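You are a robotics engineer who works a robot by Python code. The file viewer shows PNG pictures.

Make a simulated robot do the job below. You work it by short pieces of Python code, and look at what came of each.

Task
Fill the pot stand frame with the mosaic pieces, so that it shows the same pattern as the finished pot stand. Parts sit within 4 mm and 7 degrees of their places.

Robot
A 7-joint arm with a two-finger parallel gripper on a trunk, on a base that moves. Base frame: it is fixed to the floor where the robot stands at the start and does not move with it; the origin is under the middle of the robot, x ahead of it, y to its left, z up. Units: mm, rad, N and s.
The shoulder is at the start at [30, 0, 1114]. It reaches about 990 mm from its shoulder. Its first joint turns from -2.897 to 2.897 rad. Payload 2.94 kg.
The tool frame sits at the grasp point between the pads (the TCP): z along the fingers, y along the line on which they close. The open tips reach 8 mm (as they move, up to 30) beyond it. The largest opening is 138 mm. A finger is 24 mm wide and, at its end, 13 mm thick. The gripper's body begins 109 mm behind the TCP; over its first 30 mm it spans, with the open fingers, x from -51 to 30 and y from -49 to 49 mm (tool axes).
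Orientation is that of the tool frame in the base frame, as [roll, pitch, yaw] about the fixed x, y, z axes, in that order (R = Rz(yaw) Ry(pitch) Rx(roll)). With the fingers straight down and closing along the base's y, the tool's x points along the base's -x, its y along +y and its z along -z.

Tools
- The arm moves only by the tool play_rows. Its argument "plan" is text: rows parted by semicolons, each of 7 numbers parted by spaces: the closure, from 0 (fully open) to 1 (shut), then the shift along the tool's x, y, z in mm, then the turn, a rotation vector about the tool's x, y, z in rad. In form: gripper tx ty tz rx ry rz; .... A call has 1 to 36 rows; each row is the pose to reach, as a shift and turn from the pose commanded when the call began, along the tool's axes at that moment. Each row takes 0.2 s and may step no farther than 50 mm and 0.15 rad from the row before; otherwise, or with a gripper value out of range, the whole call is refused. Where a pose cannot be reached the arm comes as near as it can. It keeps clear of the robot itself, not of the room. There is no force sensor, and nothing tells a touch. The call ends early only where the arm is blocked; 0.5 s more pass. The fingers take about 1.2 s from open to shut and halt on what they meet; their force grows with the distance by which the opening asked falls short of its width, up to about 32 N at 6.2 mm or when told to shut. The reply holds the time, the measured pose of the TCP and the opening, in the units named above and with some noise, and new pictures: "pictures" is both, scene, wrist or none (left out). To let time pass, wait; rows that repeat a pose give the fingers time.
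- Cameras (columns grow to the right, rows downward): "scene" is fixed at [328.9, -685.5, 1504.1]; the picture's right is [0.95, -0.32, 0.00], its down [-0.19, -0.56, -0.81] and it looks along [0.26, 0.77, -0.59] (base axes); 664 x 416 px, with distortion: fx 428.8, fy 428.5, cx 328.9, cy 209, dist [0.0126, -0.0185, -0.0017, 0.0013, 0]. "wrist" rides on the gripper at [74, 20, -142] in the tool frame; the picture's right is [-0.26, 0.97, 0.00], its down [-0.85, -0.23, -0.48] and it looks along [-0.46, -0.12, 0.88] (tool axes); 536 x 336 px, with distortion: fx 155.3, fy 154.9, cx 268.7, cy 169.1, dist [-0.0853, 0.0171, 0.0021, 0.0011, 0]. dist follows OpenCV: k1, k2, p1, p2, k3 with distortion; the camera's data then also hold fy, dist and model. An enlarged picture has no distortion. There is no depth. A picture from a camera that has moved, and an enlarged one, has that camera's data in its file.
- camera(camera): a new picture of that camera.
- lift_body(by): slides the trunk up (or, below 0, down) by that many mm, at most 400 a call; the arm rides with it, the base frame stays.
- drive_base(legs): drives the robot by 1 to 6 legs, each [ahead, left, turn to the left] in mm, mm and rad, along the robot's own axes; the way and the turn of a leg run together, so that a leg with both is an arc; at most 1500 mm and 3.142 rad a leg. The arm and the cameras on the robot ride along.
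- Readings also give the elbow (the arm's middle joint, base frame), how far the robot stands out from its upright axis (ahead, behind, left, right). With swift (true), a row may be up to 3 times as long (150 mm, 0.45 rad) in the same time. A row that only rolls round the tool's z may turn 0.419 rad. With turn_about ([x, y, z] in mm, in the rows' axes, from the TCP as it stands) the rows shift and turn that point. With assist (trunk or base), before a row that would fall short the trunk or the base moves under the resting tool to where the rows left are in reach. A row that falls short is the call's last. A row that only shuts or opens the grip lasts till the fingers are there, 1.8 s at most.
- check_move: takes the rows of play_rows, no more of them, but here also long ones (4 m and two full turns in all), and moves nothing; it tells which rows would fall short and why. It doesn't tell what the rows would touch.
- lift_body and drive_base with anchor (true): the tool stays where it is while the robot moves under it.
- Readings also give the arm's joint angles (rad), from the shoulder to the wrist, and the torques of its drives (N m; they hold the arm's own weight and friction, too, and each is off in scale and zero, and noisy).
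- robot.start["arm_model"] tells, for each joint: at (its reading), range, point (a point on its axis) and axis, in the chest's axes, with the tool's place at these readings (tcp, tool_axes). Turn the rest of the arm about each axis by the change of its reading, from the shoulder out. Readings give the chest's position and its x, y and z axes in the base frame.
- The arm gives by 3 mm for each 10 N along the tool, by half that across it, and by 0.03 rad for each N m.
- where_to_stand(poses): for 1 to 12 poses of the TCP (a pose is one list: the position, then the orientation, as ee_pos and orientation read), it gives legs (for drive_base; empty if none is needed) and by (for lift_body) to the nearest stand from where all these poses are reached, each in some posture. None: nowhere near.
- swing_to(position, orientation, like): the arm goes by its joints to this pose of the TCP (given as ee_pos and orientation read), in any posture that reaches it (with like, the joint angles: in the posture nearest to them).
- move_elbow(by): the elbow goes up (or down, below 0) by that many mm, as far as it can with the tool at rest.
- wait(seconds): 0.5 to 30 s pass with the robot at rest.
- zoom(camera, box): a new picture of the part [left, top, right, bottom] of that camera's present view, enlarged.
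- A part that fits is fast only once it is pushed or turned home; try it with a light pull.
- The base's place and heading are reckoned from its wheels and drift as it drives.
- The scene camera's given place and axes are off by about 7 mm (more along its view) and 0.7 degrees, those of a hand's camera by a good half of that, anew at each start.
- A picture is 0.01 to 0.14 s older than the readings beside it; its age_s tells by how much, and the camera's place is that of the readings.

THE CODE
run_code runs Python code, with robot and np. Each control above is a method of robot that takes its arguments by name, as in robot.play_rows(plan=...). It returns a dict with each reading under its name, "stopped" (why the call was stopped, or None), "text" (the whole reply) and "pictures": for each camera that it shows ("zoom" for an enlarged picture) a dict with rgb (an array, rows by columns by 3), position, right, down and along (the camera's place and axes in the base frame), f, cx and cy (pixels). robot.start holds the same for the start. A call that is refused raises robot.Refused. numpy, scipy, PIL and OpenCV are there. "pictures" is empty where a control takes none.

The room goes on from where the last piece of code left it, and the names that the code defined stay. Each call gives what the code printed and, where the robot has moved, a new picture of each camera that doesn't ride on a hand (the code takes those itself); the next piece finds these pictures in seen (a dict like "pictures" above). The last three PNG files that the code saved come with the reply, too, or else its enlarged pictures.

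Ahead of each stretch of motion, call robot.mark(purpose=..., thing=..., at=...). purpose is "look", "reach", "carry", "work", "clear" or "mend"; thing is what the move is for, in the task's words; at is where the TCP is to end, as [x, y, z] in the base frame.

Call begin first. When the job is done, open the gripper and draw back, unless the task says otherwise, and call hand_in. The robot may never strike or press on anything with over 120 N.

Request:
begin()

```text
The code runs in /workdir/runs/start0.
t: 0.0
ee_pos: [321.0, -144.4, 1123.0]
orientation: [3.14, 0.001, 3.141]
gripper_width: 137.9
joint angles: [0.543, -0.145, 0.072, 2.046, 0.01, 1.241, -0.476]
joint torques: [0.04, -6.48, 0.03, -7.5, 0.01, 0.01, -0.02]
elbow: [16.9, 7.4, 1473.2]
trunk travel left (down, up): [-335.0, 119.0]
robot x, y, heading: [1.5, 1.0, -0.004]
stands out: [371.0, 283.0, 283.0, 283.0]
chest position: [1.0, 0.5, 1114.8]
chest axes: [[1.0, 0.0, 0.0], [0.0, 1.0, 0.0], [0.0, 0.0, 1.0]]
at 0 s; pictures: scene
```

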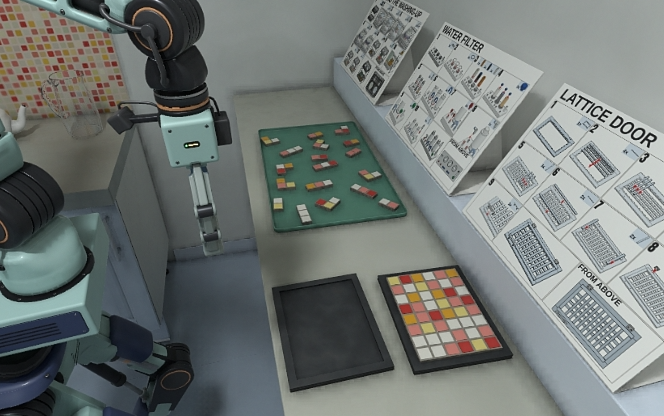

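```python
print(robot.start.keys())
print({k:v for k,v in robot.start.items() if k not in('pictures',)})
from PIL import Image
def save(p,n):
    Image.fromarray(np.asarray(p['rgb']).astype(np.uint8)).save(n)
z=robot.zoom(camera='scene',box=[250,110,420,240]); Z1=z['pictures']['zoom']; save(Z1,'z1.png')
print({k:v for k,v in Z1.items() if k!='rgb'}, Z1['rgb'].shape)
z=robot.zoom(camera='scene',box=[360,255,520,385]); Z2=z['pictures']['zoom']; save(Z2,'z2.png')
z=robot.zoom(camera='scene',box=[255,265,415,400]); Z3=z['pictures']['zoom']; save(Z3,'z3.png')
```

```text
dict_keys(['stopped', 'text', 't', 'ee_pos', 'orientation', 'gripper_width', 'joint angles', 'joint torques', 'elbow', 'trunk travel left (down, up)', 'robot x, y, heading', 'stands out', 'chest position', 'chest axes', 'pictures', 'arm_model'])
{'stopped': None, 'text': 't: 0.0\nee_pos: [321.0, -144.4, 1123.0]\norientation: [3.14, 0.001, 3.141]\ngripper_width: 137.9\njoint angles: [0.543, -0.145, 0.072, 2.046, 0.01, 1.241, -0.476]\njoint torques: [0.04, -6.48, 0.03, -7.5, 0.01, 0.01, -0.02]\nelbow: [16.9, 7.4, 1473.2]\ntrunk travel left (down, up): [-335.0, 119.0]\nrobot x, y, heading: [1.5, 1.0, -0.004]\nstands out: [371.0, 283.0, 283.0, 283.0]\nchest position: [1.0, 0.5, 1114.8]\nchest axes: [[1.0, 0.0, 0.0], [0.0, 1.0, 0.0], [0.0, 0.0, 1.0]]', 't': 0.0, 'ee_pos': [321.0, -144.4, 1123.0], 'orientation': [3.14, 0.001, 3.141], 'gripper_width': 137.9, 'joint angles': [0.543, -0.145, 0.072, 2.046, 0.01, 1.241, -0.476], 'joint torques': [0.04, -6.48, 0.03, -7.5, 0.01, 0.01, -0.02], 'elbow': [16.9, 7.4, 1473.2], 'trunk travel left (down, up)': [-335.0, 119.0], 'robot x, y, heading': [1.5, 1.0, -0.004], 'stands out': [371.0, 283.0, 283.0, 283.0], 'chest position': [1.0, 0.5, 1114.8], 'chest axes': [[1.0, 0.0, 0.0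], [0.0, 1.0, 0.0], [0.0, 0.0, 1.0]], 'arm_model': {'at': [0.54315, -0.14504, 0.07173, 2.045, 0.011, 1.24075, -0.4756], 'range': [[-2.86234, 2.86234], [-1.46608, 2.05949], [-2.56563, 2.56563], [0.03491, 2.56563], [-2.86234, 2.86234], [-2.00713, 2.00713], [-3.00197, 3.00197]], 'point': [[30.0, 0.0, -140.0], [30.0, 0.0, 0.0], [16.6, 8.1, 106.9], [15.6, 11.5, 361.2], [119.9, -41.7, 357.3], [320.0, -144.8, 280.2], [320.1, -144.9, 210.2]], 'axis': [[0.0, 0.0, -1.0], [0.5168, 0.8561, 0.0], [-0.1237, 0.0747, 0.9895], [0.4547, 0.8906, -0.0104], [0.8412, -0.4333, -0.3236], [0.4579, 0.889, 0.0], [0.0005, -0.0002, -1.0]], 'slides': [False, False, False, False, False, False, False], 'tcp': [320.2, -144.9, 8.2], 'tool_axes': [[-1.0, 0.0, -0.0005], [0.0, 1.0, -0.0002], [0.0005, -0.0002, -1.0]]}}
{'position': array([ 328.9, -685.5, 1504.1]), 'right': array([ 0.947 , -0.3214,  0.    ]), 'down': array([-0.1886, -0.5557, -0.8097]), 'along': array([ 0.2602,  0.7667, -0.5869]), 'f': 1369.1, 'cx': 312.7, 'cy': 315.7, 'age_s': 0.055} (415, 664, 3)
at 0 s; pictures: z1.png, z2.png, z3.png
```

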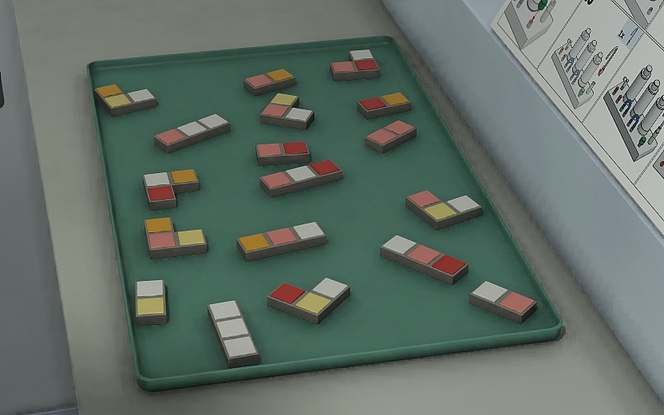

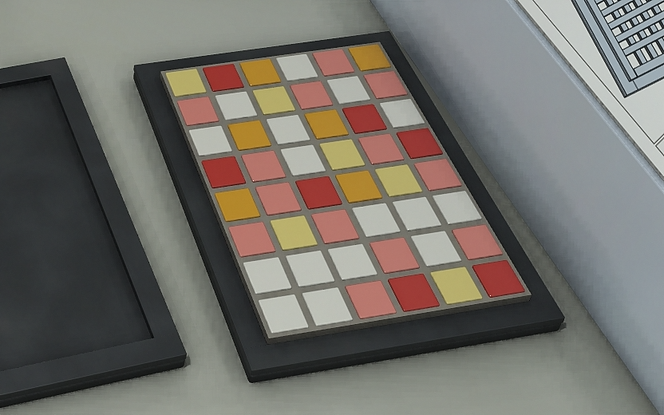

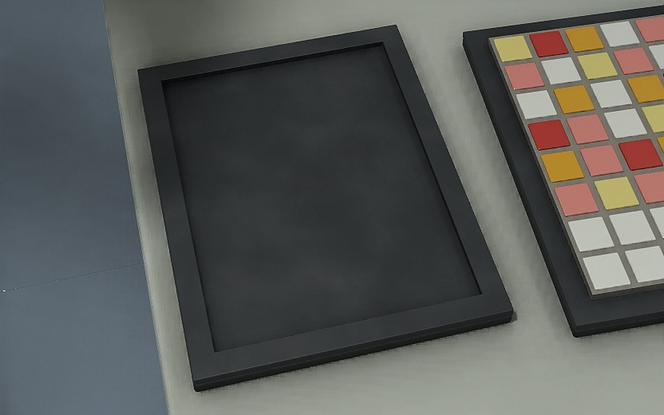

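```python
ZZ={}
boxes={'a':[255,118,365,187],'b':[305,118,415,187],'c':[258,168,368,237],'d':[305,160,415,229]}
for k,b in boxes.items():
    z=robot.zoom(camera='scene',box=b); ZZ[k]=z['pictures']['zoom']
    print({k:v for k,v in ZZ[k].items() if k!='rgb'})
im=np.vstack([np.hstack([ZZ['a']['rgb'],ZZ['b']['rgb']]),np.hstack([ZZ['c']['rgb'],ZZ['d']['rgb']])])
Image.fromarray(im).save('m.png')
w=robot.camera(camera='wrist'); W0=w['pictures']['wrist']; print({k:v for k,v in W0.items() if k!='rgb'})
Image.fromarray(W0['rgb']).resize((1072,672),Image.LANCZOS).save('w.png')
print({k:v for k,v in robot.start['pictures']['scene'].items() if k!='rgb'})
```

```text
{'position': array([ 328.9, -685.5, 1504.1]), 'right': array([ 0.947 , -0.3214,  0.    ]), 'down': array([-0.1886, -0.5557, -0.8097]), 'along': array([ 0.2602,  0.7667, -0.5869]), 'f': 2581.1, 'cx': 445.6, 'cy': 547.1, 'age_s': 0.055}
{'position': array([ 328.9, -685.5, 1504.1]), 'right': array([ 0.947 , -0.3214,  0.    ]), 'down': array([-0.1886, -0.5557, -0.8097]), 'along': array([ 0.2602,  0.7667, -0.5869]), 'f': 2581.1, 'cx': 145.1, 'cy': 547.1, 'age_s': 0.055}
{'position': array([ 328.9, -685.5, 1504.1]), 'right': array([ 0.947 , -0.3214,  0.    ]), 'down': array([-0.1886, -0.5557, -0.8097]), 'along': array([ 0.2602,  0.7667, -0.5869]), 'f': 2578.0, 'cx': 427.7, 'cy': 246.5, 'age_s': 0.055}
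{'position': array([ 328.9, -685.5, 1504.1]), 'right': array([ 0.947 , -0.3214,  0.    ]), 'down': array([-0.1886, -0.5557, -0.8097]), 'along': array([ 0.2602,  0.7667, -0.5869]), 'f': 2578.0, 'cx': 145.3, 'cy': 294.5, 'age_s': 0.055}
{'position': array([ 246.5, -125.1, 1266.3]), 'right': array([ 2.613e-01,  9.653e-01, -5.000e-04]), 'down': array([ 0.8491, -0.2296,  0.4757]), 'along': array([ 0.4591, -0.1247, -0.8796]), 'f': 155.3, 'cx': 268.7, 'cy': 169.1, 'fy': 154.9, 'dist': array([-0.0853,  0.0171,  0.0021,  0.0011,  0.    ]), 'model': 'radial', 'age_s': 0.032}
{'position': array([ 328.9, -685.5, 1504.1]), 'right': array([ 0.947 , -0.3214,  0.    ]), 'down': array([-0.1886, -0.5557, -0.8097]), 'along': array([ 0.2602,  0.7667, -0.5869]), 'f': 428.8, 'cx': 328.9, 'cy': 209.0, 'fy': 428.5, 'dist': array([ 0.0126, -0.0185, -0.0017,  0.0013,  0.    ]), 'model': 'radial', 'age_s': 0.055}
at 0 s; pictures: m.png, w.png
```

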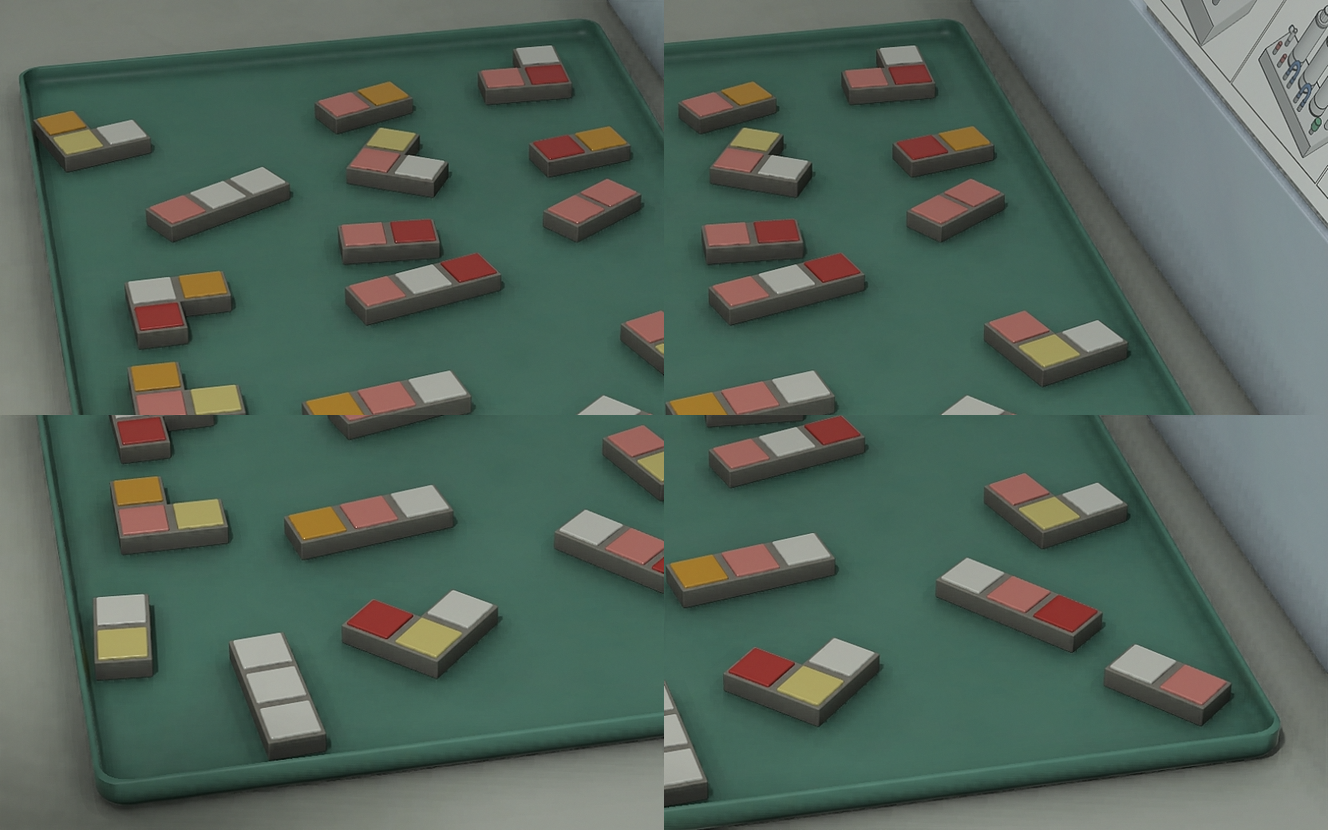

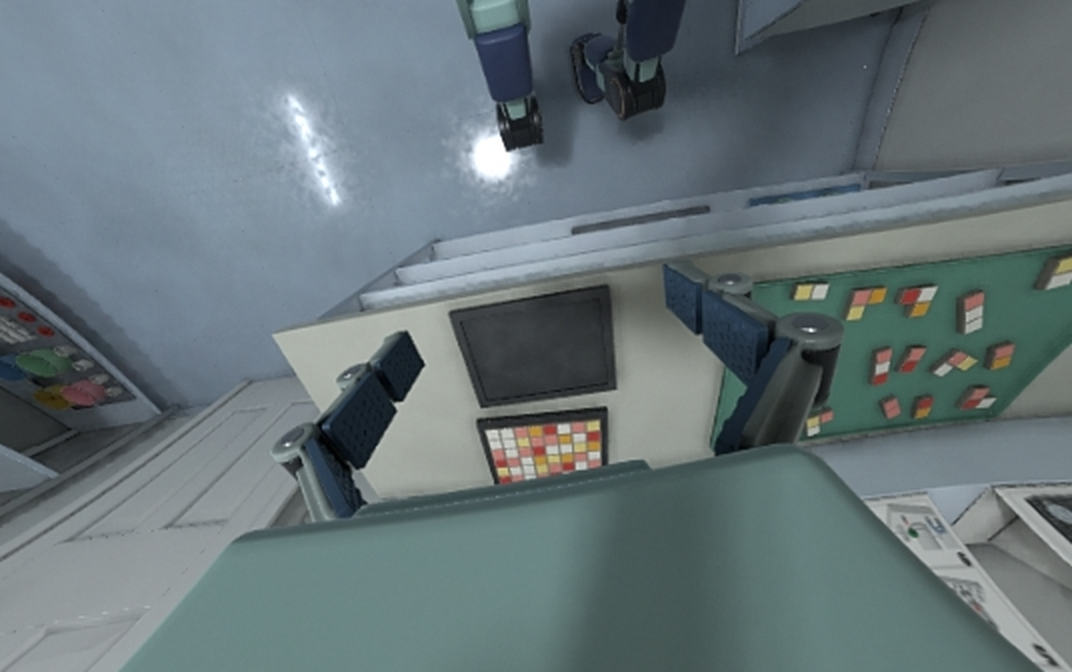

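```python
import cv2, pickle
def zoom(cam,box,name=None):
    z=robot.zoom(camera=cam,box=box)['pictures']['zoom']
    if name: save(z,name)
    return z
WZ1=zoom('wrist',[215,135,325,250],'wz1.png')
print({k:v for k,v in WZ1.items() if k!='rgb'},WZ1['rgb'].shape)
WZ2=zoom('wrist',[370,115,536,225],'wz2.png')
print({k:v for k,v in WZ2.items() if k!='rgb'},WZ2['rgb'].shape)
ZP1=zoom('scene',[370,258,480,327]); ZP2=zoom('scene',[400,310,520,382])
ZF1=zoom('scene',[262,265,372,334]); ZF2=zoom('scene',[282,330,402,400])
im=np.vstack([np.hstack([ZF1['rgb'],ZP1['rgb']]),np.hstack([ZF2['rgb'],ZP2['rgb']])])
Image.fromarray(im).save('m.png')
```

```text
{'position': array([ 246.5, -125.1, 1266.3]), 'right': array([ 2.613e-01,  9.653e-01, -5.000e-04]), 'down': array([ 0.8491, -0.2296,  0.4757]), 'along': array([ 0.4591, -0.1247, -0.8796]), 'f': 435.3, 'cx': 264.4, 'cy': 97.4, 'age_s': 0.032} (332, 536, 3)
{'position': array([ 246.5, -125.1, 1266.3]), 'right': array([ 2.613e-01,  9.653e-01, -5.000e-04]), 'down': array([ 0.8491, -0.2296,  0.4757]), 'along': array([ 0.4591, -0.1247, -0.8796]), 'f': 422.0, 'cx': -270.3, 'cy': 165.3, 'age_s': 0.032} (332, 536, 3)
at 0 s; pictures: wz1.png, wz2.png, m.png
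```

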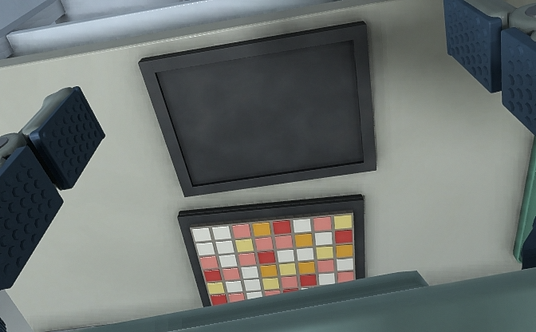

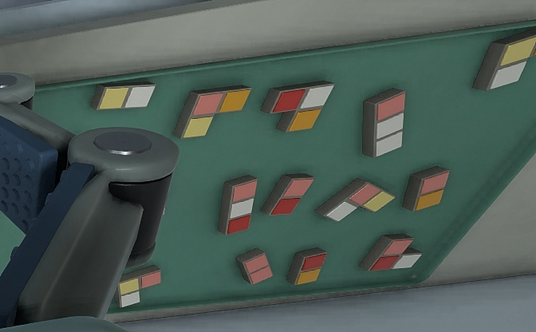

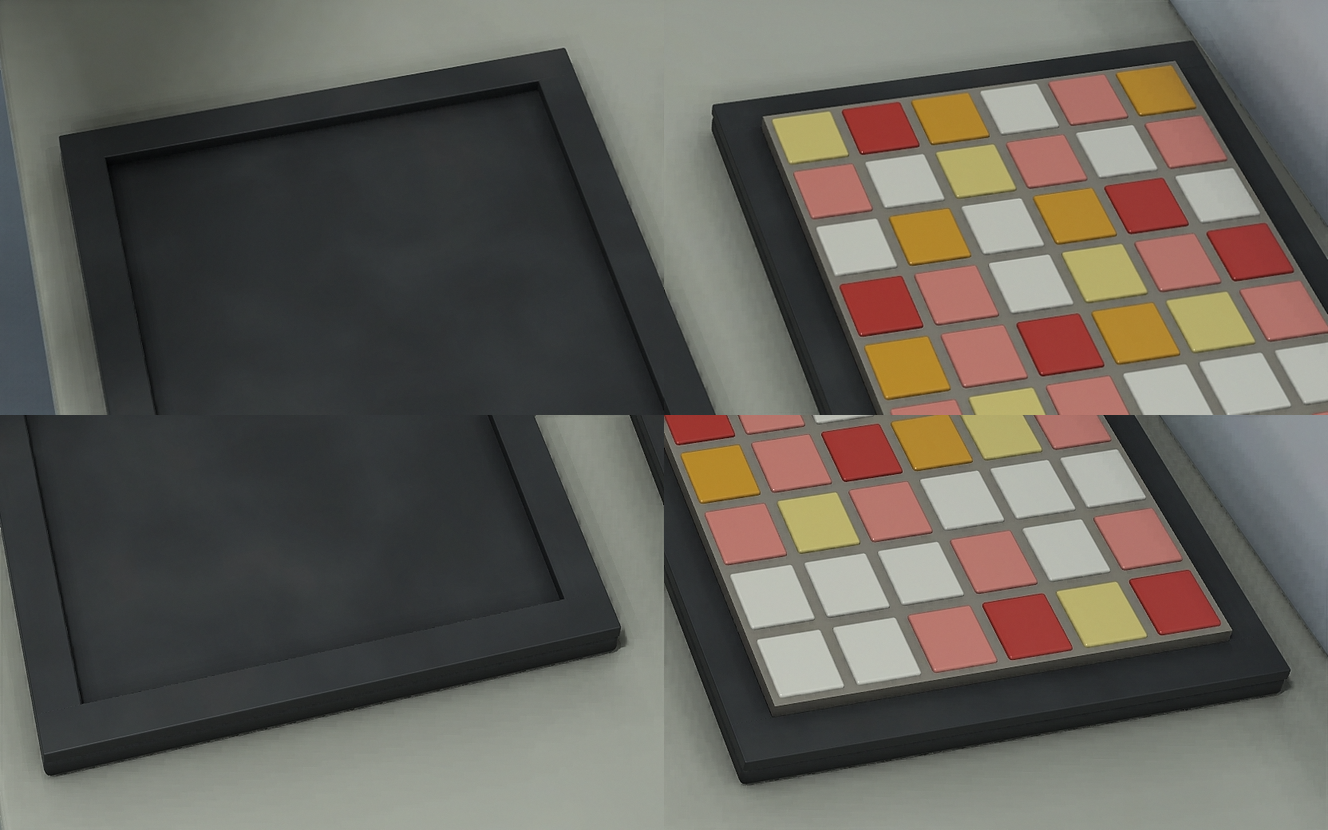

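```python
from scipy.spatial.transform import Rotation as Rot
from scipy.optimize import least_squares
from scipy import ndimage as ndi
def camR(p): 
    R=np.array([p['right'],p['down'],p['along']],float).T
    U,S,Vt=np.linalg.svd(R); return U@Vt
def rays(p,uv):
    uv=np.atleast_2d(np.array(uv,float))
    if 'dist' in p and p['dist'] is not None and np.any(p['dist']):
        K=np.array([[p['f'],0,p['cx']],[0,p.get('fy',p['f']),p['cy']],[0,0,1]])
        n=cv2.undistortPointsIter(uv.reshape(-1,1,2),K,np.array(p['dist'],float),None,None,(3,100,1e-9)).reshape(-1,2)
    else:
        n=(uv-[p['cx'],p['cy']])/p['f']
    return np.c_[n,np.ones(len(n))]
def bp(p,uv,z):
    d=rays(p,uv)@camR(p).T; o=np.array(p['position'],float)
    return o+d*((z-o[2])/d[:,2])[:,None]
def proj(p,X):
    X=np.atleast_2d(X); c=(X-p['position'])@camR(p)
    return c[:,:2]/c[:,2:]*p['f']+[p['cx'],p['cy']]
WZ3=zoom('wrist',[228,196,318,252],'wz3.png')
ZPall=Z2
for nm,p in (('s',Z2),('w',WZ3)):
    print(nm)
    im=p['rgb']
    pts={'s':[(185,82),(222,77),(260,72),(296,67),(333,62),(250,228),(240,225),(150,120)],'w':[(100,100)]}[nm]
    for u,v in pts: print((u,v),im[v,u],cv2.cvtColor(im[v:v+1,u:u+1],cv2.COLOR_RGB2LAB)[0,0])
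```

```text
s
(185, 82) [181 172 105] [178 122 164]
(222, 77) [152  52  47] [ 94 169 154]
(260, 72) [172 129  43] [145 136 179]
(296, 67) [177 181 172] [187 125 132]
(333, 62) [173 112 105] [137 151 142]
(250, 228) [185 120 109] [145 152 145]
(240, 225) [157 112 103] [132 145 140]
(150, 120) [23 27 23] [ 24 124 130]
w
(100, 100) [37 41 42] [ 42 126 127]
at 0 s; pictures: wz3.png
```

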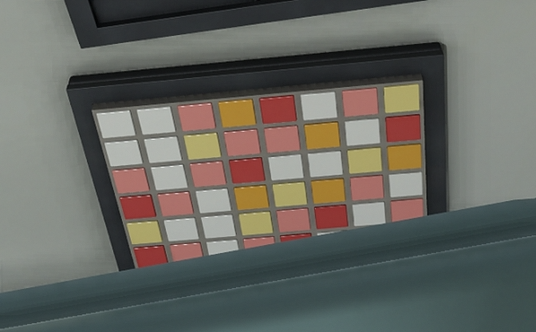

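```python
PAT=["YROWPO","PWYPWP","WOWORW","RPWYPR","OPROYP","PYPWWW","WWWPWP","WWPRYR"]
def classify(rgb):
    im=cv2.GaussianBlur(rgb,(0,0),0.7).astype(float)+1
    r,g,b=im[...,0],im[...,1],im[...,2]
    gr=g/r; br=b/r
    M={}
    M['R']=(gr<0.48)&(br<0.48)&(r>70)
    M['P']=(gr>0.52)&(gr<0.78)&(br>0.5)&(br<0.8)&(r>100)&(b/g>0.8)
    M['O']=(gr>0.6)&(gr<0.86)&(br<0.45)&(r>90)
    M['Y']=(gr>0.86)&(gr<1.08)&(br<0.73)&(br>0.4)&(r>110)
    M['W']=(gr>0.93)&(gr<1.12)&(br>0.88)&(br<1.15)&(r>138)
    return M
def tiles(p,amin=80,amax=1e9,er=1):
    out=[]
    H,Wd=p['rgb'].shape[:2]
    for c,m in classify(p['rgb']).items():
        m=ndi.binary_opening(m,np.ones((3,3)),iterations=er)
        m=ndi.binary_fill_holes(m)
        L,n=ndi.label(m)
        for i,s in enumerate(ndi.find_objects(L)):
            mm=L[s]==i+1
            a=mm.sum()
            if a<amin or a>amax: continue
            if s[0].start==0 or s[1].start==0 or s[0].stop==H or s[1].stop==Wd: continue
            vv,uu=np.nonzero(mm); uu=uu+s[1].start; vv=vv+s[0].start
            out.append(dict(c=c,uv=np.array([uu.mean(),vv.mean()]),a=a,px=np.c_[uu,vv]))
    return out
def draw(p,T,s=2):
    im=cv2.resize(p['rgb'],None,fx=s,fy=s,interpolation=cv2.INTER_CUBIC)
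    for i,t in enumerate(T):
        u,v=(t['uv']+0.5)*s
        cv2.circle(im,(int(u),int(v)),2,(0,0,255),-1); cv2.putText(im,t['c']+str(i),(int(u)-12,int(v)-4),0,0.4,(0,0,0),1)
    return im
Ts=tiles(Z2,200,3000); Tw=tiles(WZ3,200,2000)
Image.fromarray(draw(Z2,Ts)).save('a.png');Image.fromarray(draw(WZ3,Tw)).save('b.png')
print(len(Ts),len(Tw))
```

```text
48 44
at 0 s; pictures: a.png, b.png
```

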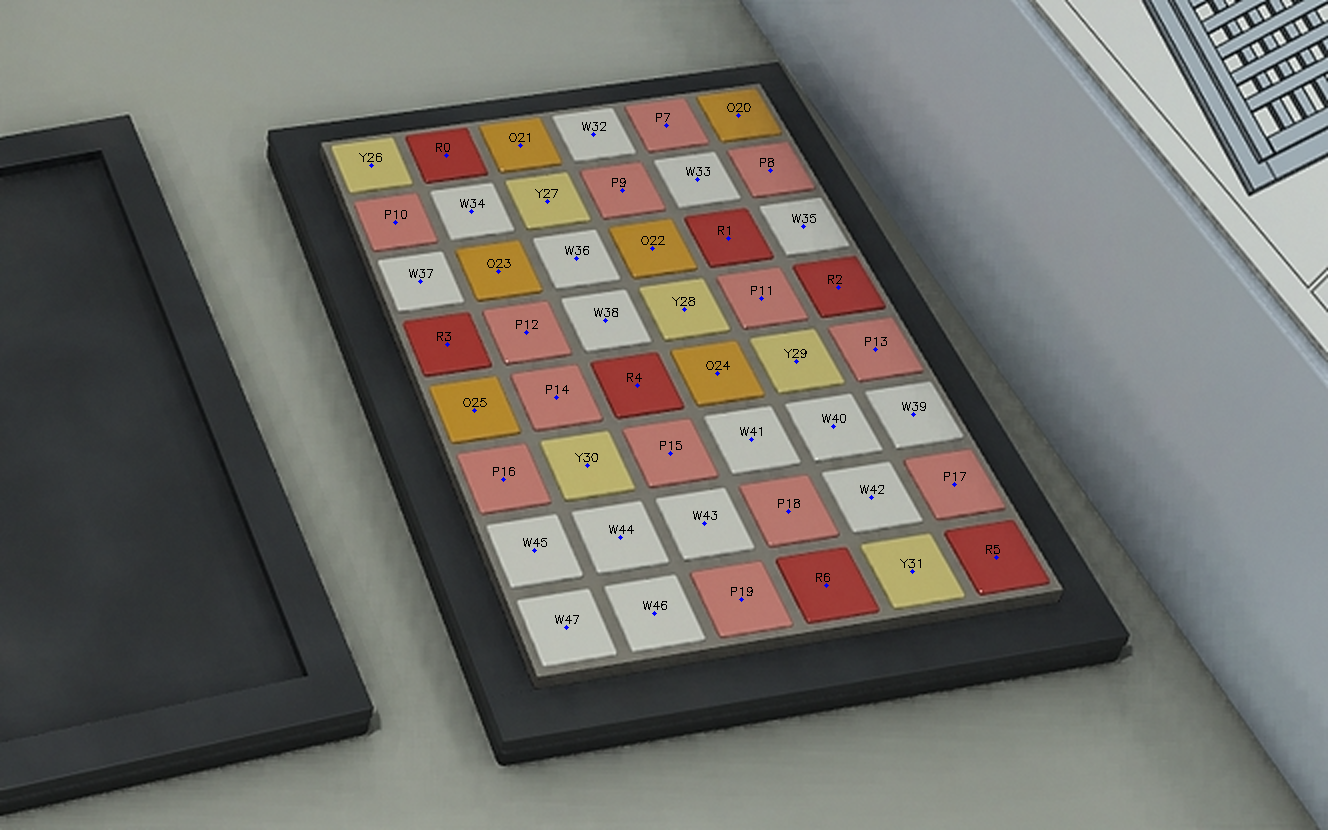

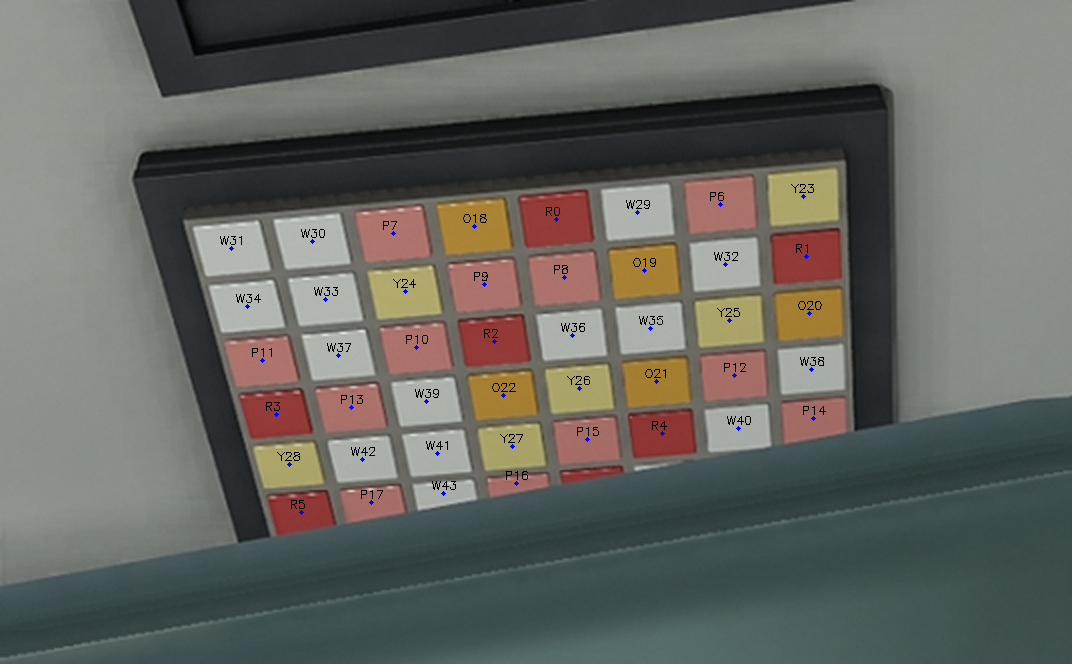

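```python
Sidx=[[26,0,21,32,7,20],[10,34,27,9,33,8],[37,23,36,22,1,35],[3,12,38,28,11,2],[25,14,4,24,29,13],[16,30,15,41,40,39],[45,44,43,18,42,17],[47,46,19,6,31,5]]
Widx=[[23,1,20,38,None,None],[6,32,25,12,None,None],[29,19,35,21,4,None],[0,8,36,26,15,None],[18,9,2,22,27,None],[7,24,10,39,41,None],[30,33,37,13,42,None],[31,34,11,3,28,None]]
def tri(ps,uvs):
    A=np.zeros((3,3));b=np.zeros(3);L=[]
    for p,uv in zip(ps,uvs):
        d=(rays(p,uv)@camR(p).T)[0];d/=np.linalg.norm(d);P=np.eye(3)-np.outer(d,d);A+=P;b+=P@p['position'];L.append((P,p['position']))
    X=np.linalg.solve(A,b);return X,[np.linalg.norm(P@(X-o)) for P,o in L]
G={}
for r in range(8):
    for c in range(6):
        assert Ts[Sidx[r][c]]['c']==PAT[r][c]
        if Widx[r][c] is not None:
            X,e=tri([Z2,WZ3],[Ts[Sidx[r][c]]['uv'],Tw[Widx[r][c]]['uv']]);G[r,c]=X
            if r in(0,7) : print(r,c,X.round(1),np.round(e,1))
A=np.array([[1,r,c] for r,c in G]);co=np.linalg.lstsq(A,np.array(list(G.values())),rcond=None)[0];print(co.round(2))

Tm=tiles(Z1,60,2000)
Image.fromarray(draw(Z1,Tm)).save('a.png')
```

```text
0 0 [ 656.1 -133.2  862.5] [2.8 2.8]
0 1 [ 681.1 -136.9  862.5] [2.7 2.7]
0 2 [ 706.3 -140.5  862.4] [2.6 2.6]
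0 3 [ 731.2 -144.3  863.3] [2.5 2.5]
7 0 [ 628.6 -309.7  865.3] [3. 3.]
7 1 [ 653.7 -313.4  865.3] [2.9 2.9]
7 2 [ 678.8 -316.9  864.8] [2.8 2.8]
7 3 [ 703.9 -320.4  865. ] [2.5 2.5]
7 4 [ 728.8 -324.1  864.9] [2.5 2.5]
[[ 6.5610e+02 -1.3341e+02  8.6267e+02]
 [-3.9300e+00 -2.5190e+01  3.5000e-01]
 [ 2.5030e+01 -3.6400e+00  4.0000e-02]]
at 0 s; pictures: a.png
```

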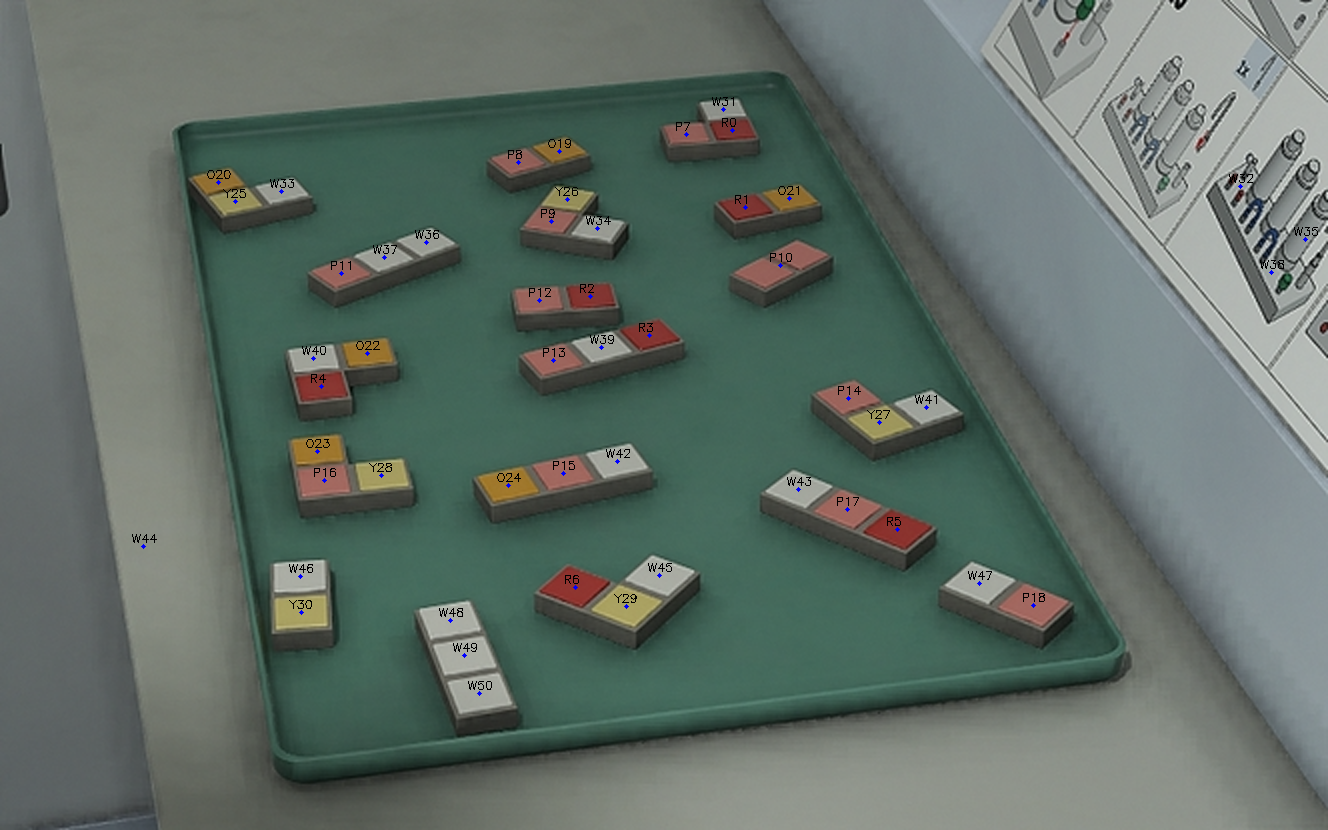

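```python
PD={'A':[20,25,33],'B':[8,19],'C':[7,0,31],'D':[26,9,34],'E':[1,21],'F':[11,37,36],'G':None,'H':[12,2],'I':[13,39,3],'J':[4,40,22],'K':[23,16,28],'L':[24,15,42],'M':[14,27,41],'N':[43,17,5],'O':[46,30],'P':[48,49,50],'Q':[6,29,45],'R':[47,18]}
PUV={k:([Tm[i]['uv'] for i in v] if v else [np.array([380.5,137.]),np.array([399.5,127.5])]) for k,v in PD.items()}
PCOL={k:(''.join(Tm[i]['c'] for i in v) if v else 'PP') for k,v in PD.items()}
PSH={}
for k in PD:
    X=bp(Z1,PUV[k],860)[:,:2]
    if len(X)==2: sh=[(0,0),(1,0)]
    else:
        a=X[1]-X[0];b=X[2]-X[1];cr=(a[0]*b[1]-a[1]*b[0])/np.linalg.norm(a)/np.linalg.norm(b)
        sh=[(0,0),(1,0),(2,0)] if abs(cr)<.5 else [(0,0),(1,0),(1,int(np.sign(cr)))]
    PSH[k]=np.array(sh,float)
    d=X[1]-X[0]
    print(k,PCOL[k],sh,X.round(0).tolist(),np.linalg.norm(np.diff(X,axis=0),axis=1).round(1),round(np.degrees(np.arctan2(d[1],d[0]))))
# grid coords: i=col (along +x), j=7-row (along +y)
cell={(c,7-r):PAT[r][c] for r in range(8) for c in range(6)}
opts={}
for k in PD:
    opts[k]=[]
    for q in range(4):
        Rq=np.round([[np.cos(q*np.pi/2),-np.sin(q*np.pi/2)],[np.sin(q*np.pi/2),np.cos(q*np.pi/2)]])
        s=(PSH[k]@Rq.T).astype(int)
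        for o in cell:
            cs=[(o[0]+a,o[1]+b) for a,b in s.tolist()]
            if all(cell.get(x)==col for x,col in zip(cs,PCOL[k])) and not any(set(cs)==set(e[1]) for e in opts[k]): opts[k].append((q,cs))
sols=[]
def rec(free,left,cur):
    if not free: sols.append(dict(cur));return
    f=min(free)
    for k in left:
        for q,cs in opts[k]:
            if f in cs and all(x in free for x in cs):
                cur[k]=(q,cs);rec(free-set(cs),left-{k},cur);del cur[k]
rec(set(cell),set(PD),{})
print(len(sols))
for s in sols:
    m={x:k for k,(q,cs) in s.items() for x in cs}
    print('\n'.join(' '.join(m[i,j]+cell[i,j].lower() for i in range(6)) for j in range(7,-1,-1)));print()
```

```text
A OYW [(0, 0), (1, 0), (1, 1)] [[542.0, 600.0], [546.0, 577.0], [571.0, 580.0]] [23.5 25.4] -81
B PO [(0, 0), (1, 0)] [[696.0, 572.0], [720.0, 578.0]] [25.2] 13
C PRW [(0, 0), (1, 0), (1, 1)] [[791.0, 576.0], [816.0, 572.0], [820.0, 598.0]] [25.  25.9] -8
D YPW [(0, 0), (1, 0), (1, 1)] [[707.0, 524.0], [692.0, 504.0], [712.0, 488.0]] [24.8 25. ] -127
E RO [(0, 0), (1, 0)] [[791.0, 486.0], [816.0, 488.0]] [25.1] 5
F PWW [(0, 0), (1, 0), (2, 0)] [[579.0, 484.0], [603.0, 494.0], [627.0, 502.0]] [25.8 25.5] 22
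G PP [(0, 0), (1, 0)] [[773.0, 417.0], [798.0, 429.0]] [27.7] 26
H PR [(0, 0), (1, 0)] [[662.0, 427.0], [687.0, 423.0]] [25.1] -10
I PWR [(0, 0), (1, 0), (2, 0)] [[652.0, 371.0], [677.0, 375.0], [701.0, 378.0]] [25.2 25. ] 10
J RWO [(0, 0), (1, 0), (1, -1)] [[544.0, 382.0], [546.0, 408.0], [571.0, 405.0]] [25.6 25. ] 84
K OPY [(0, 0), (1, 0), (1, 1)] [[529.0, 329.0], [526.0, 304.0], [551.0, 300.0]] [24.7 25.1] -97
L OPW [(0, 0), (1, 0), (2, 0)] [[601.0, 275.0], [626.0, 276.0], [652.0, 278.0]] [25.4 25.6] 3
M PYW [(0, 0), (1, 0), (1, 1)] [[768.0, 295.0], [774.0, 271.0], [799.0, 277.0]] [24.5 25.8] -77
N WPR [(0, 0), (1, 0), (2, 0)] [[719.0, 232.0], [732.0, 210.0], [747.0, 189.0]] [25.7 25.2] -58
O WY [(0, 0), (1, 0)] [[500.0, 236.0], [494.0, 211.0]] [25.4] -102
P WWW [(0, 0), (1, 0), (2, 0)] [[550.0, 187.0], [549.0, 162.0], [548.0, 136.0]] [25.2 25.4] -92
Q RYW [(0, 0), (1, 0), (1, 1)] [[605.0, 193.0], [620.0, 173.0], [640.0, 189.0]] [25.  25.5] -51
R WP [(0, 0), (1, 0)] [[763.0, 142.0], [777.0, 120.0]] [25.6] -57
1
Dy Er Eo Lw Ip Bo
Dp Dw Oy Lp Iw Bp
Jw Jo Ow Lo Ir Cw
Jr Gp Aw Ay Cp Cr
Ko Gp Hr Ao My Mp
Kp Ky Hp Rw Mw Nw
Pw Pw Pw Rp Qw Np
Fw Fw Fp Qr Qy Nr
at 0 s; pictures: none, as the robot has not moved
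```

```python
SOL=sols[0]
def crop(p,box,s=6,gain=1.0):
    l,t,r,b=box
    im=np.clip(p['rgb'][t:b,l:r].astype(float)*gain,0,255).astype(np.uint8)
    return cv2.resize(im,None,fx=s,fy=s,interpolation=cv2.INTER_CUBIC)
Image.fromarray(crop(ZZ['c'],[80,160,340,360],5,1.3)).save('a.png')
WZ4=zoom('wrist',[220,138,312,208])
print({k:v for k,v in WZ4.items() if k!='rgb'})
Image.fromarray(crop(WZ4,[0,0,536,332],2,1.6)).save('b.png')
Image.fromarray(np.vstack([crop(ZP2,[40,230,240,390],4,1.6),crop(ZF2,[20,220,220,380],4,1.6)])).save('c.png')
```

```text
{'position': array([ 246.5, -125.1, 1266.3]), 'right': array([ 2.613e-01,  9.653e-01, -5.000e-04]), 'down': array([ 0.8491, -0.2296,  0.4757]), 'along': array([ 0.4591, -0.1247, -0.8796]), 'f': 725.1, 'cx': 281.1, 'cy': 147.6, 'age_s': 0.032}
at 0 s; pictures: a.png, b.png, c.png
```

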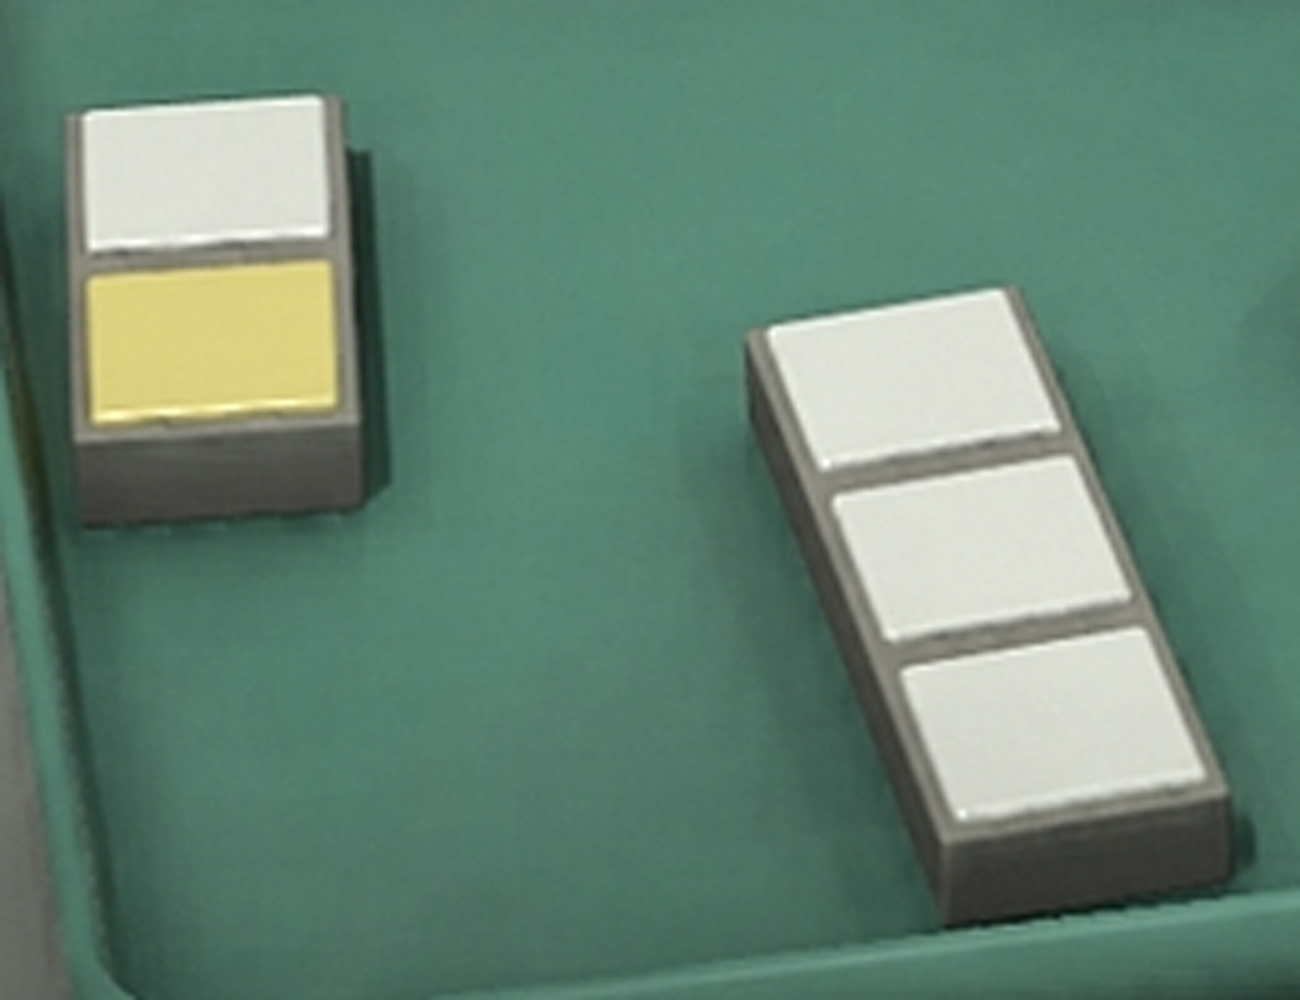

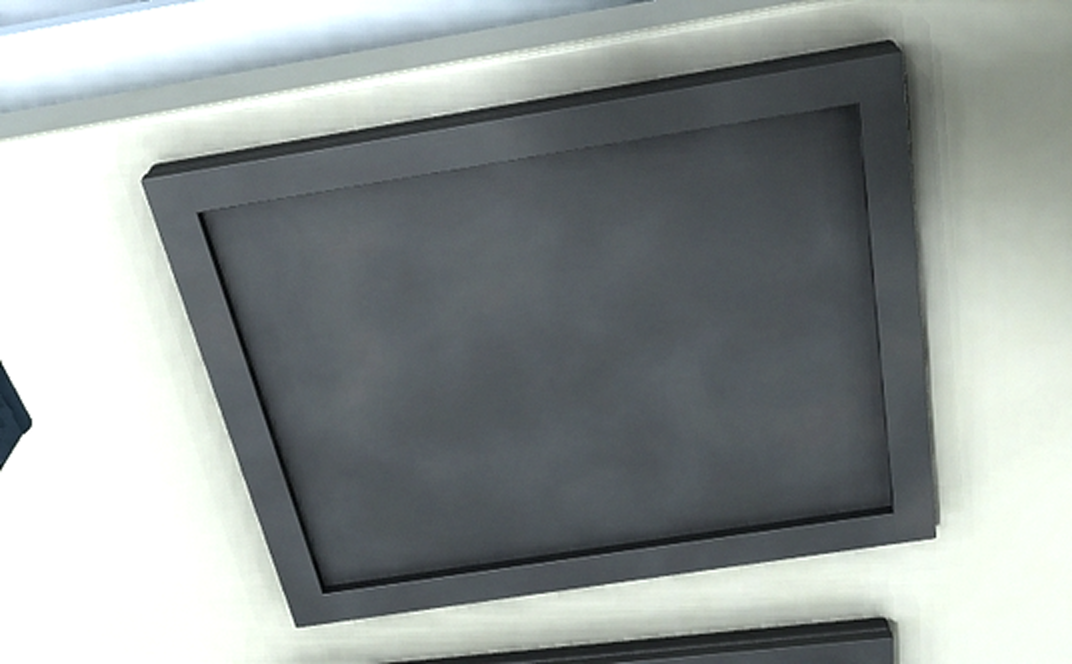

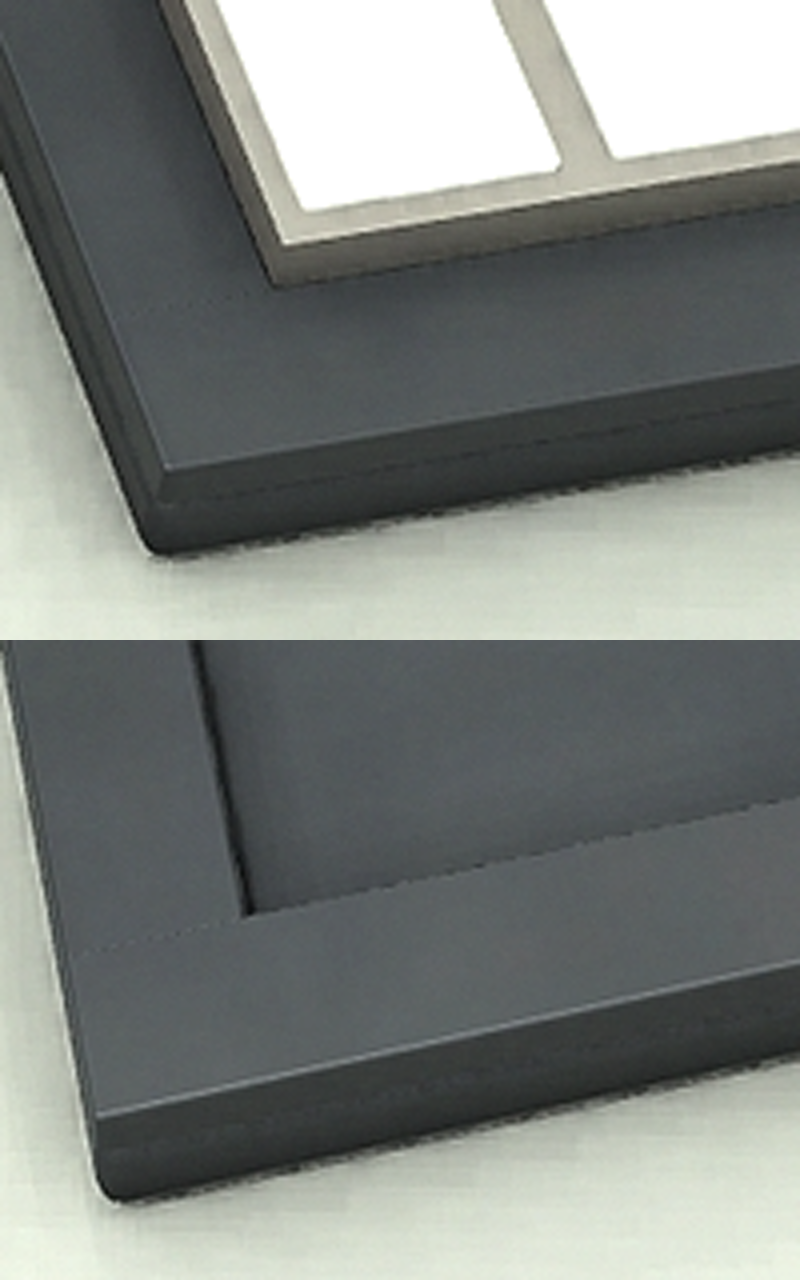

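```python
def unc(pts,box,s): return (np.array(pts,float)+0.5)/s-0.5+np.array(box[:2])
def vheight(p,top,bot,z):
    X=bp(p,top,z)[0]
    hs=np.linspace(0,25,501); e=[np.linalg.norm(proj(p,X-[0,0,h])[0]-bot) for h in hs]; return hs[np.argmin(e)]
def quad(X): return np.linalg.norm(X-np.roll(X,-1,0),axis=1).round(2)
b=[80,160]
o=unc([(67,116),(343,97),(360,418),(75,437),(79,526),(362,506)],b,5)
print('O',quad(bp(ZZ['c'],o[:4],859)),vheight(ZZ['c'],o[3],o[4],859),vheight(ZZ['c'],o[2],o[5],859))
o=unc([(745,333),(1018,286),(1228,794),(944,845),(946,927),(1229,876)],b,5)
print('P',quad(bp(ZZ['c'],o[:4],859)),vheight(ZZ['c'],o[3],o[4],859),vheight(ZZ['c'],o[2],o[5],859))
o=unc([(87,277),(333,260),(339,409),(91,426)],b,5);print('tile',quad(bp(ZZ['c'],o,860)))
o=unc([(283,246),(279,290),(166,469),(163,505),(160,557)],[40,230],4)
print('protr',vheight(ZP2,o[0],o[1],864),'rim',vheight(ZP2,o[2],o[3],859),vheight(ZP2,o[2],o[4],859))
# frame
fs_in=[(ZF1,(106.5,158)),(ZF1,(539,81)),(ZF2,(563,599-415)),(ZF2,(81,703.5-415))]
fw_in=unc([(859,103),(893,513),(323,594),(198,212)],[0,0],2)
X=np.array([tri([a,WZ4],[u,w])[0] for (a,u),w in zip(fs_in,fw_in)]);print(X.round(1),quad(X))
for z in (858,):
    Xs=np.array([bp(a,u,z)[0] for a,u in fs_in]);print(Xs.round(1),quad(Xs))
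    Xw=bp(WZ4,fw_in,z);print(Xw.round(1),quad(Xw))
Xp=np.array([bp(ZP1,(763-664,116),863)[0],bp(ZP1,(1176-664,62),863)[0],bp(ZP2,(1231-664,631-415),863)[0],bp(ZP2,(775-664,706-415),863)[0]]);print(Xp.round(1),quad(Xp))
Xg=bp(Z2,[Ts[Sidx[r][c]]['uv'] for r,c in((0,0),(0,5),(7,5),(7,0))],864);print(quad(Xg)/[5,7,5,7])
```

```text
O [24.29 48.81 24.22 48.62] 9.4 9.3
P [24.25 75.09 23.97 74.98] 8.5 8.5
tile [21.23 22.23 21.06 22.16]
protr 5.5 rim 4.55 11.15
[[ 425.2  -78.8  855. ]
 [ 578.1  -93.   855.9]
 [ 557.6 -297.3  859.4]
 [ 405.4 -283.4  859.4]] [153.58 205.33 152.9  205.66]
[[ 428.6  -78.9  858. ]
 [ 580.3  -92.1  858. ]
 [ 561.3 -294.5  858. ]
 [ 409.6 -280.9  858. ]] [152.27 203.34 152.25 202.86]
[[ 419.6  -80.5  858. ]
 [ 572.7  -94.4  858. ]
 [ 555.  -298.2  858. ]
 [ 401.5 -284.6  858. ]] [153.76 204.59 154.05 204.87]
[[ 647.9 -116.5  863. ]
 [ 798.6 -139.3  863. ]
 [ 768.2 -339.9  863. ]
 [ 618.1 -317.7  863. ]] [152.4  202.91 151.81 203.38]
[25.25       25.28571429 25.23       25.28      ]
at 0 s; pictures: none, as the robot has not moved
```

```python
import time
S0=robot.start['pictures']['scene']
print('edge scene',bp(S0,[(233,97),(250,200),(262,280),(283,414)],846).round(0))
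print('ledge',bp(S0,[(333,87),(420,215),(545,400)],846).round(0))
print('edge wrist',bp(W0,np.array([(275,333),(600,272),(1060,203)])/2,846).round(0))
print('cabinet floor', bp(W0,np.array([(737,50),(900,10),(860,170)])/2,0).round(0), bp(S0,[(163,345),(166,262),(250,252)],0).round(0))
print('cab top',bp(S0,[(107,190),(135,120),(0,190)],846).round(0))
R=[]
for i in range(8):
    w=robot.camera(camera='wrist'); R.append(w['pictures']['wrist']['position'])
print(w.keys()); print(w['text']); print(np.array(R))
save(zoom('scene',[0,60,300,416]),'a.png')
save(zoom('scene',[150,170,260,265]),'b.png')
save(zoom('wrist',[325,120,415,200]),'c.png')
```

```text
edge scene [[ 500. 1037.  846.]
 [ 433.  282.  846.]
 [ 403.  -24.  846.]
 [ 375. -324.  846.]]
ledge [[ 924. 1014.  846.]
 [ 833.   74.  846.]
 [ 782. -437.  846.]]
edge wrist [[ 345. -593.  846.]
 [ 387.  -73.  846.]
 [ 446.  539.  846.]]
cabinet floor [[  33.  610.    0.]
 [  62. 1101.    0.]
 [ 513. 1089.    0.]] [[  32.  588.    0.]
 [  60. 1109.    0.]
 [ 480. 1048.    0.]]
cab top [[  65.  457.  846.]
 [ 127.  926.  846.]
 [-219.  552.  846.]]
dict_keys(['stopped', 'text', 'taken', 'pictures'])
taken
[[ 246.5 -125.1 1266.3]
 [ 246.5 -125.1 1266.3]
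 [ 246.5 -125.1 1266.3]
 [ 246.5 -125.1 1266.3]
 [ 246.5 -125.1 1266.3]
 [ 246.5 -125.1 1266.3]
 [ 246.5 -125.1 1266.3]
 [ 246.5 -125.1 1266.3]]
at 0 s; pictures: a.png, b.png, c.png
```

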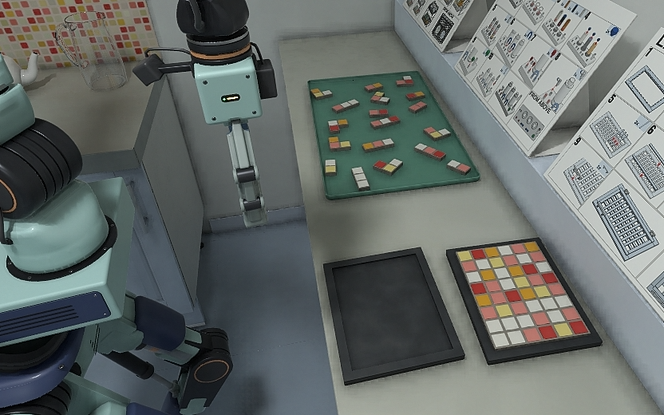

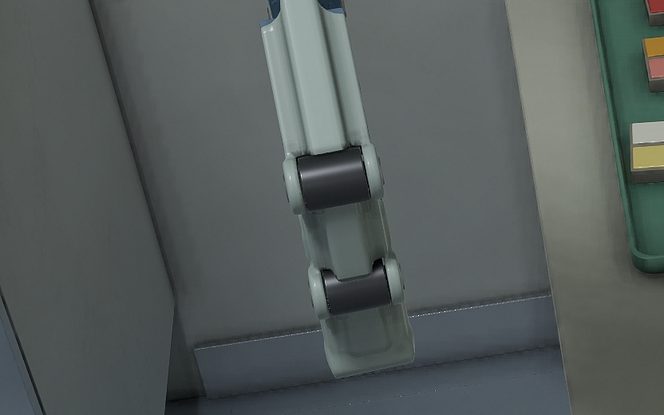

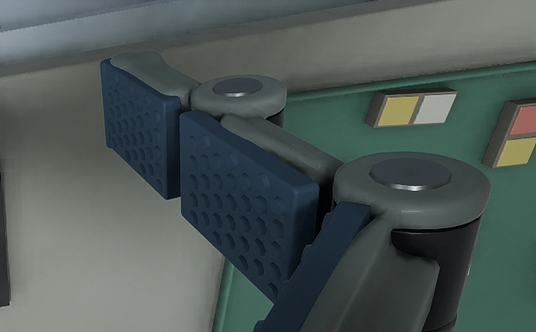

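```python
save(zoom('wrist',[200,0,440,110]),'a.png')
save(zoom('scene',[0,170,260,416]),'b.png')
print(bp(W0,np.array([(520,148),(625,118),(585,100),(665,95),(578,40)])/2,50).round(0))
print(bp(S0,[(175,400),(190,375),(150,410)],30).round(0))
AM=robot.start['arm_model']
def fk(q):
    T=np.eye(4)
    for i in range(7):
        a=np.array(AM['axis'][i],float);a/=np.linalg.norm(a);p=np.array(AM['point'][i],float)
        Ri=Rot.from_rotvec(a*(q[i]-AM['at'][i])).as_matrix();Ti=np.eye(4);Ti[:3,:3]=Ri;Ti[:3,3]=p-Ri@p;T=T@Ti
    return T[:3,:3]@AM['tcp']+T[:3,3], T[:3,:3]@np.array(AM['tool_axes']).T
for q4 in (0.035,0.2,0.4,0.6,0.8,1.0):
    q=list(AM['at']);q[3]=q4;p,R=fk(q);w=p-R[:,2]*272;print(q4,np.linalg.norm(w-[30,0,0]).round())
def pose(x,y,z,yaw=np.pi): return [x,y,z,np.pi,0,yaw]
print(robot.where_to_stand(poses=[pose(812,580,885),pose(548,-260,890),pose(450,-272,890),pose(770,131,885)])['text'])
print(robot.where_to_stand(poses=[pose(812,580,885),pose(548,-170,890)])['text'])
```

```text
[[ 147. -161.   50.]
 [ 148.  203.   50.]
 [  64.   84.   50.]
 [ 112.  342.   50.]
 [-100.   97.   50.]]
[[ 73. 300.  30.]
 [132. 387.  30.]
 [-13. 289.  30.]]
0.035 711.0
0.2 713.0
0.4 710.0
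0.6 699.0
0.8 681.0
1.0 656.0
legs: None
by: None
legs: None
by: None
at 0 s; pictures: scene, a.png, b.png
```

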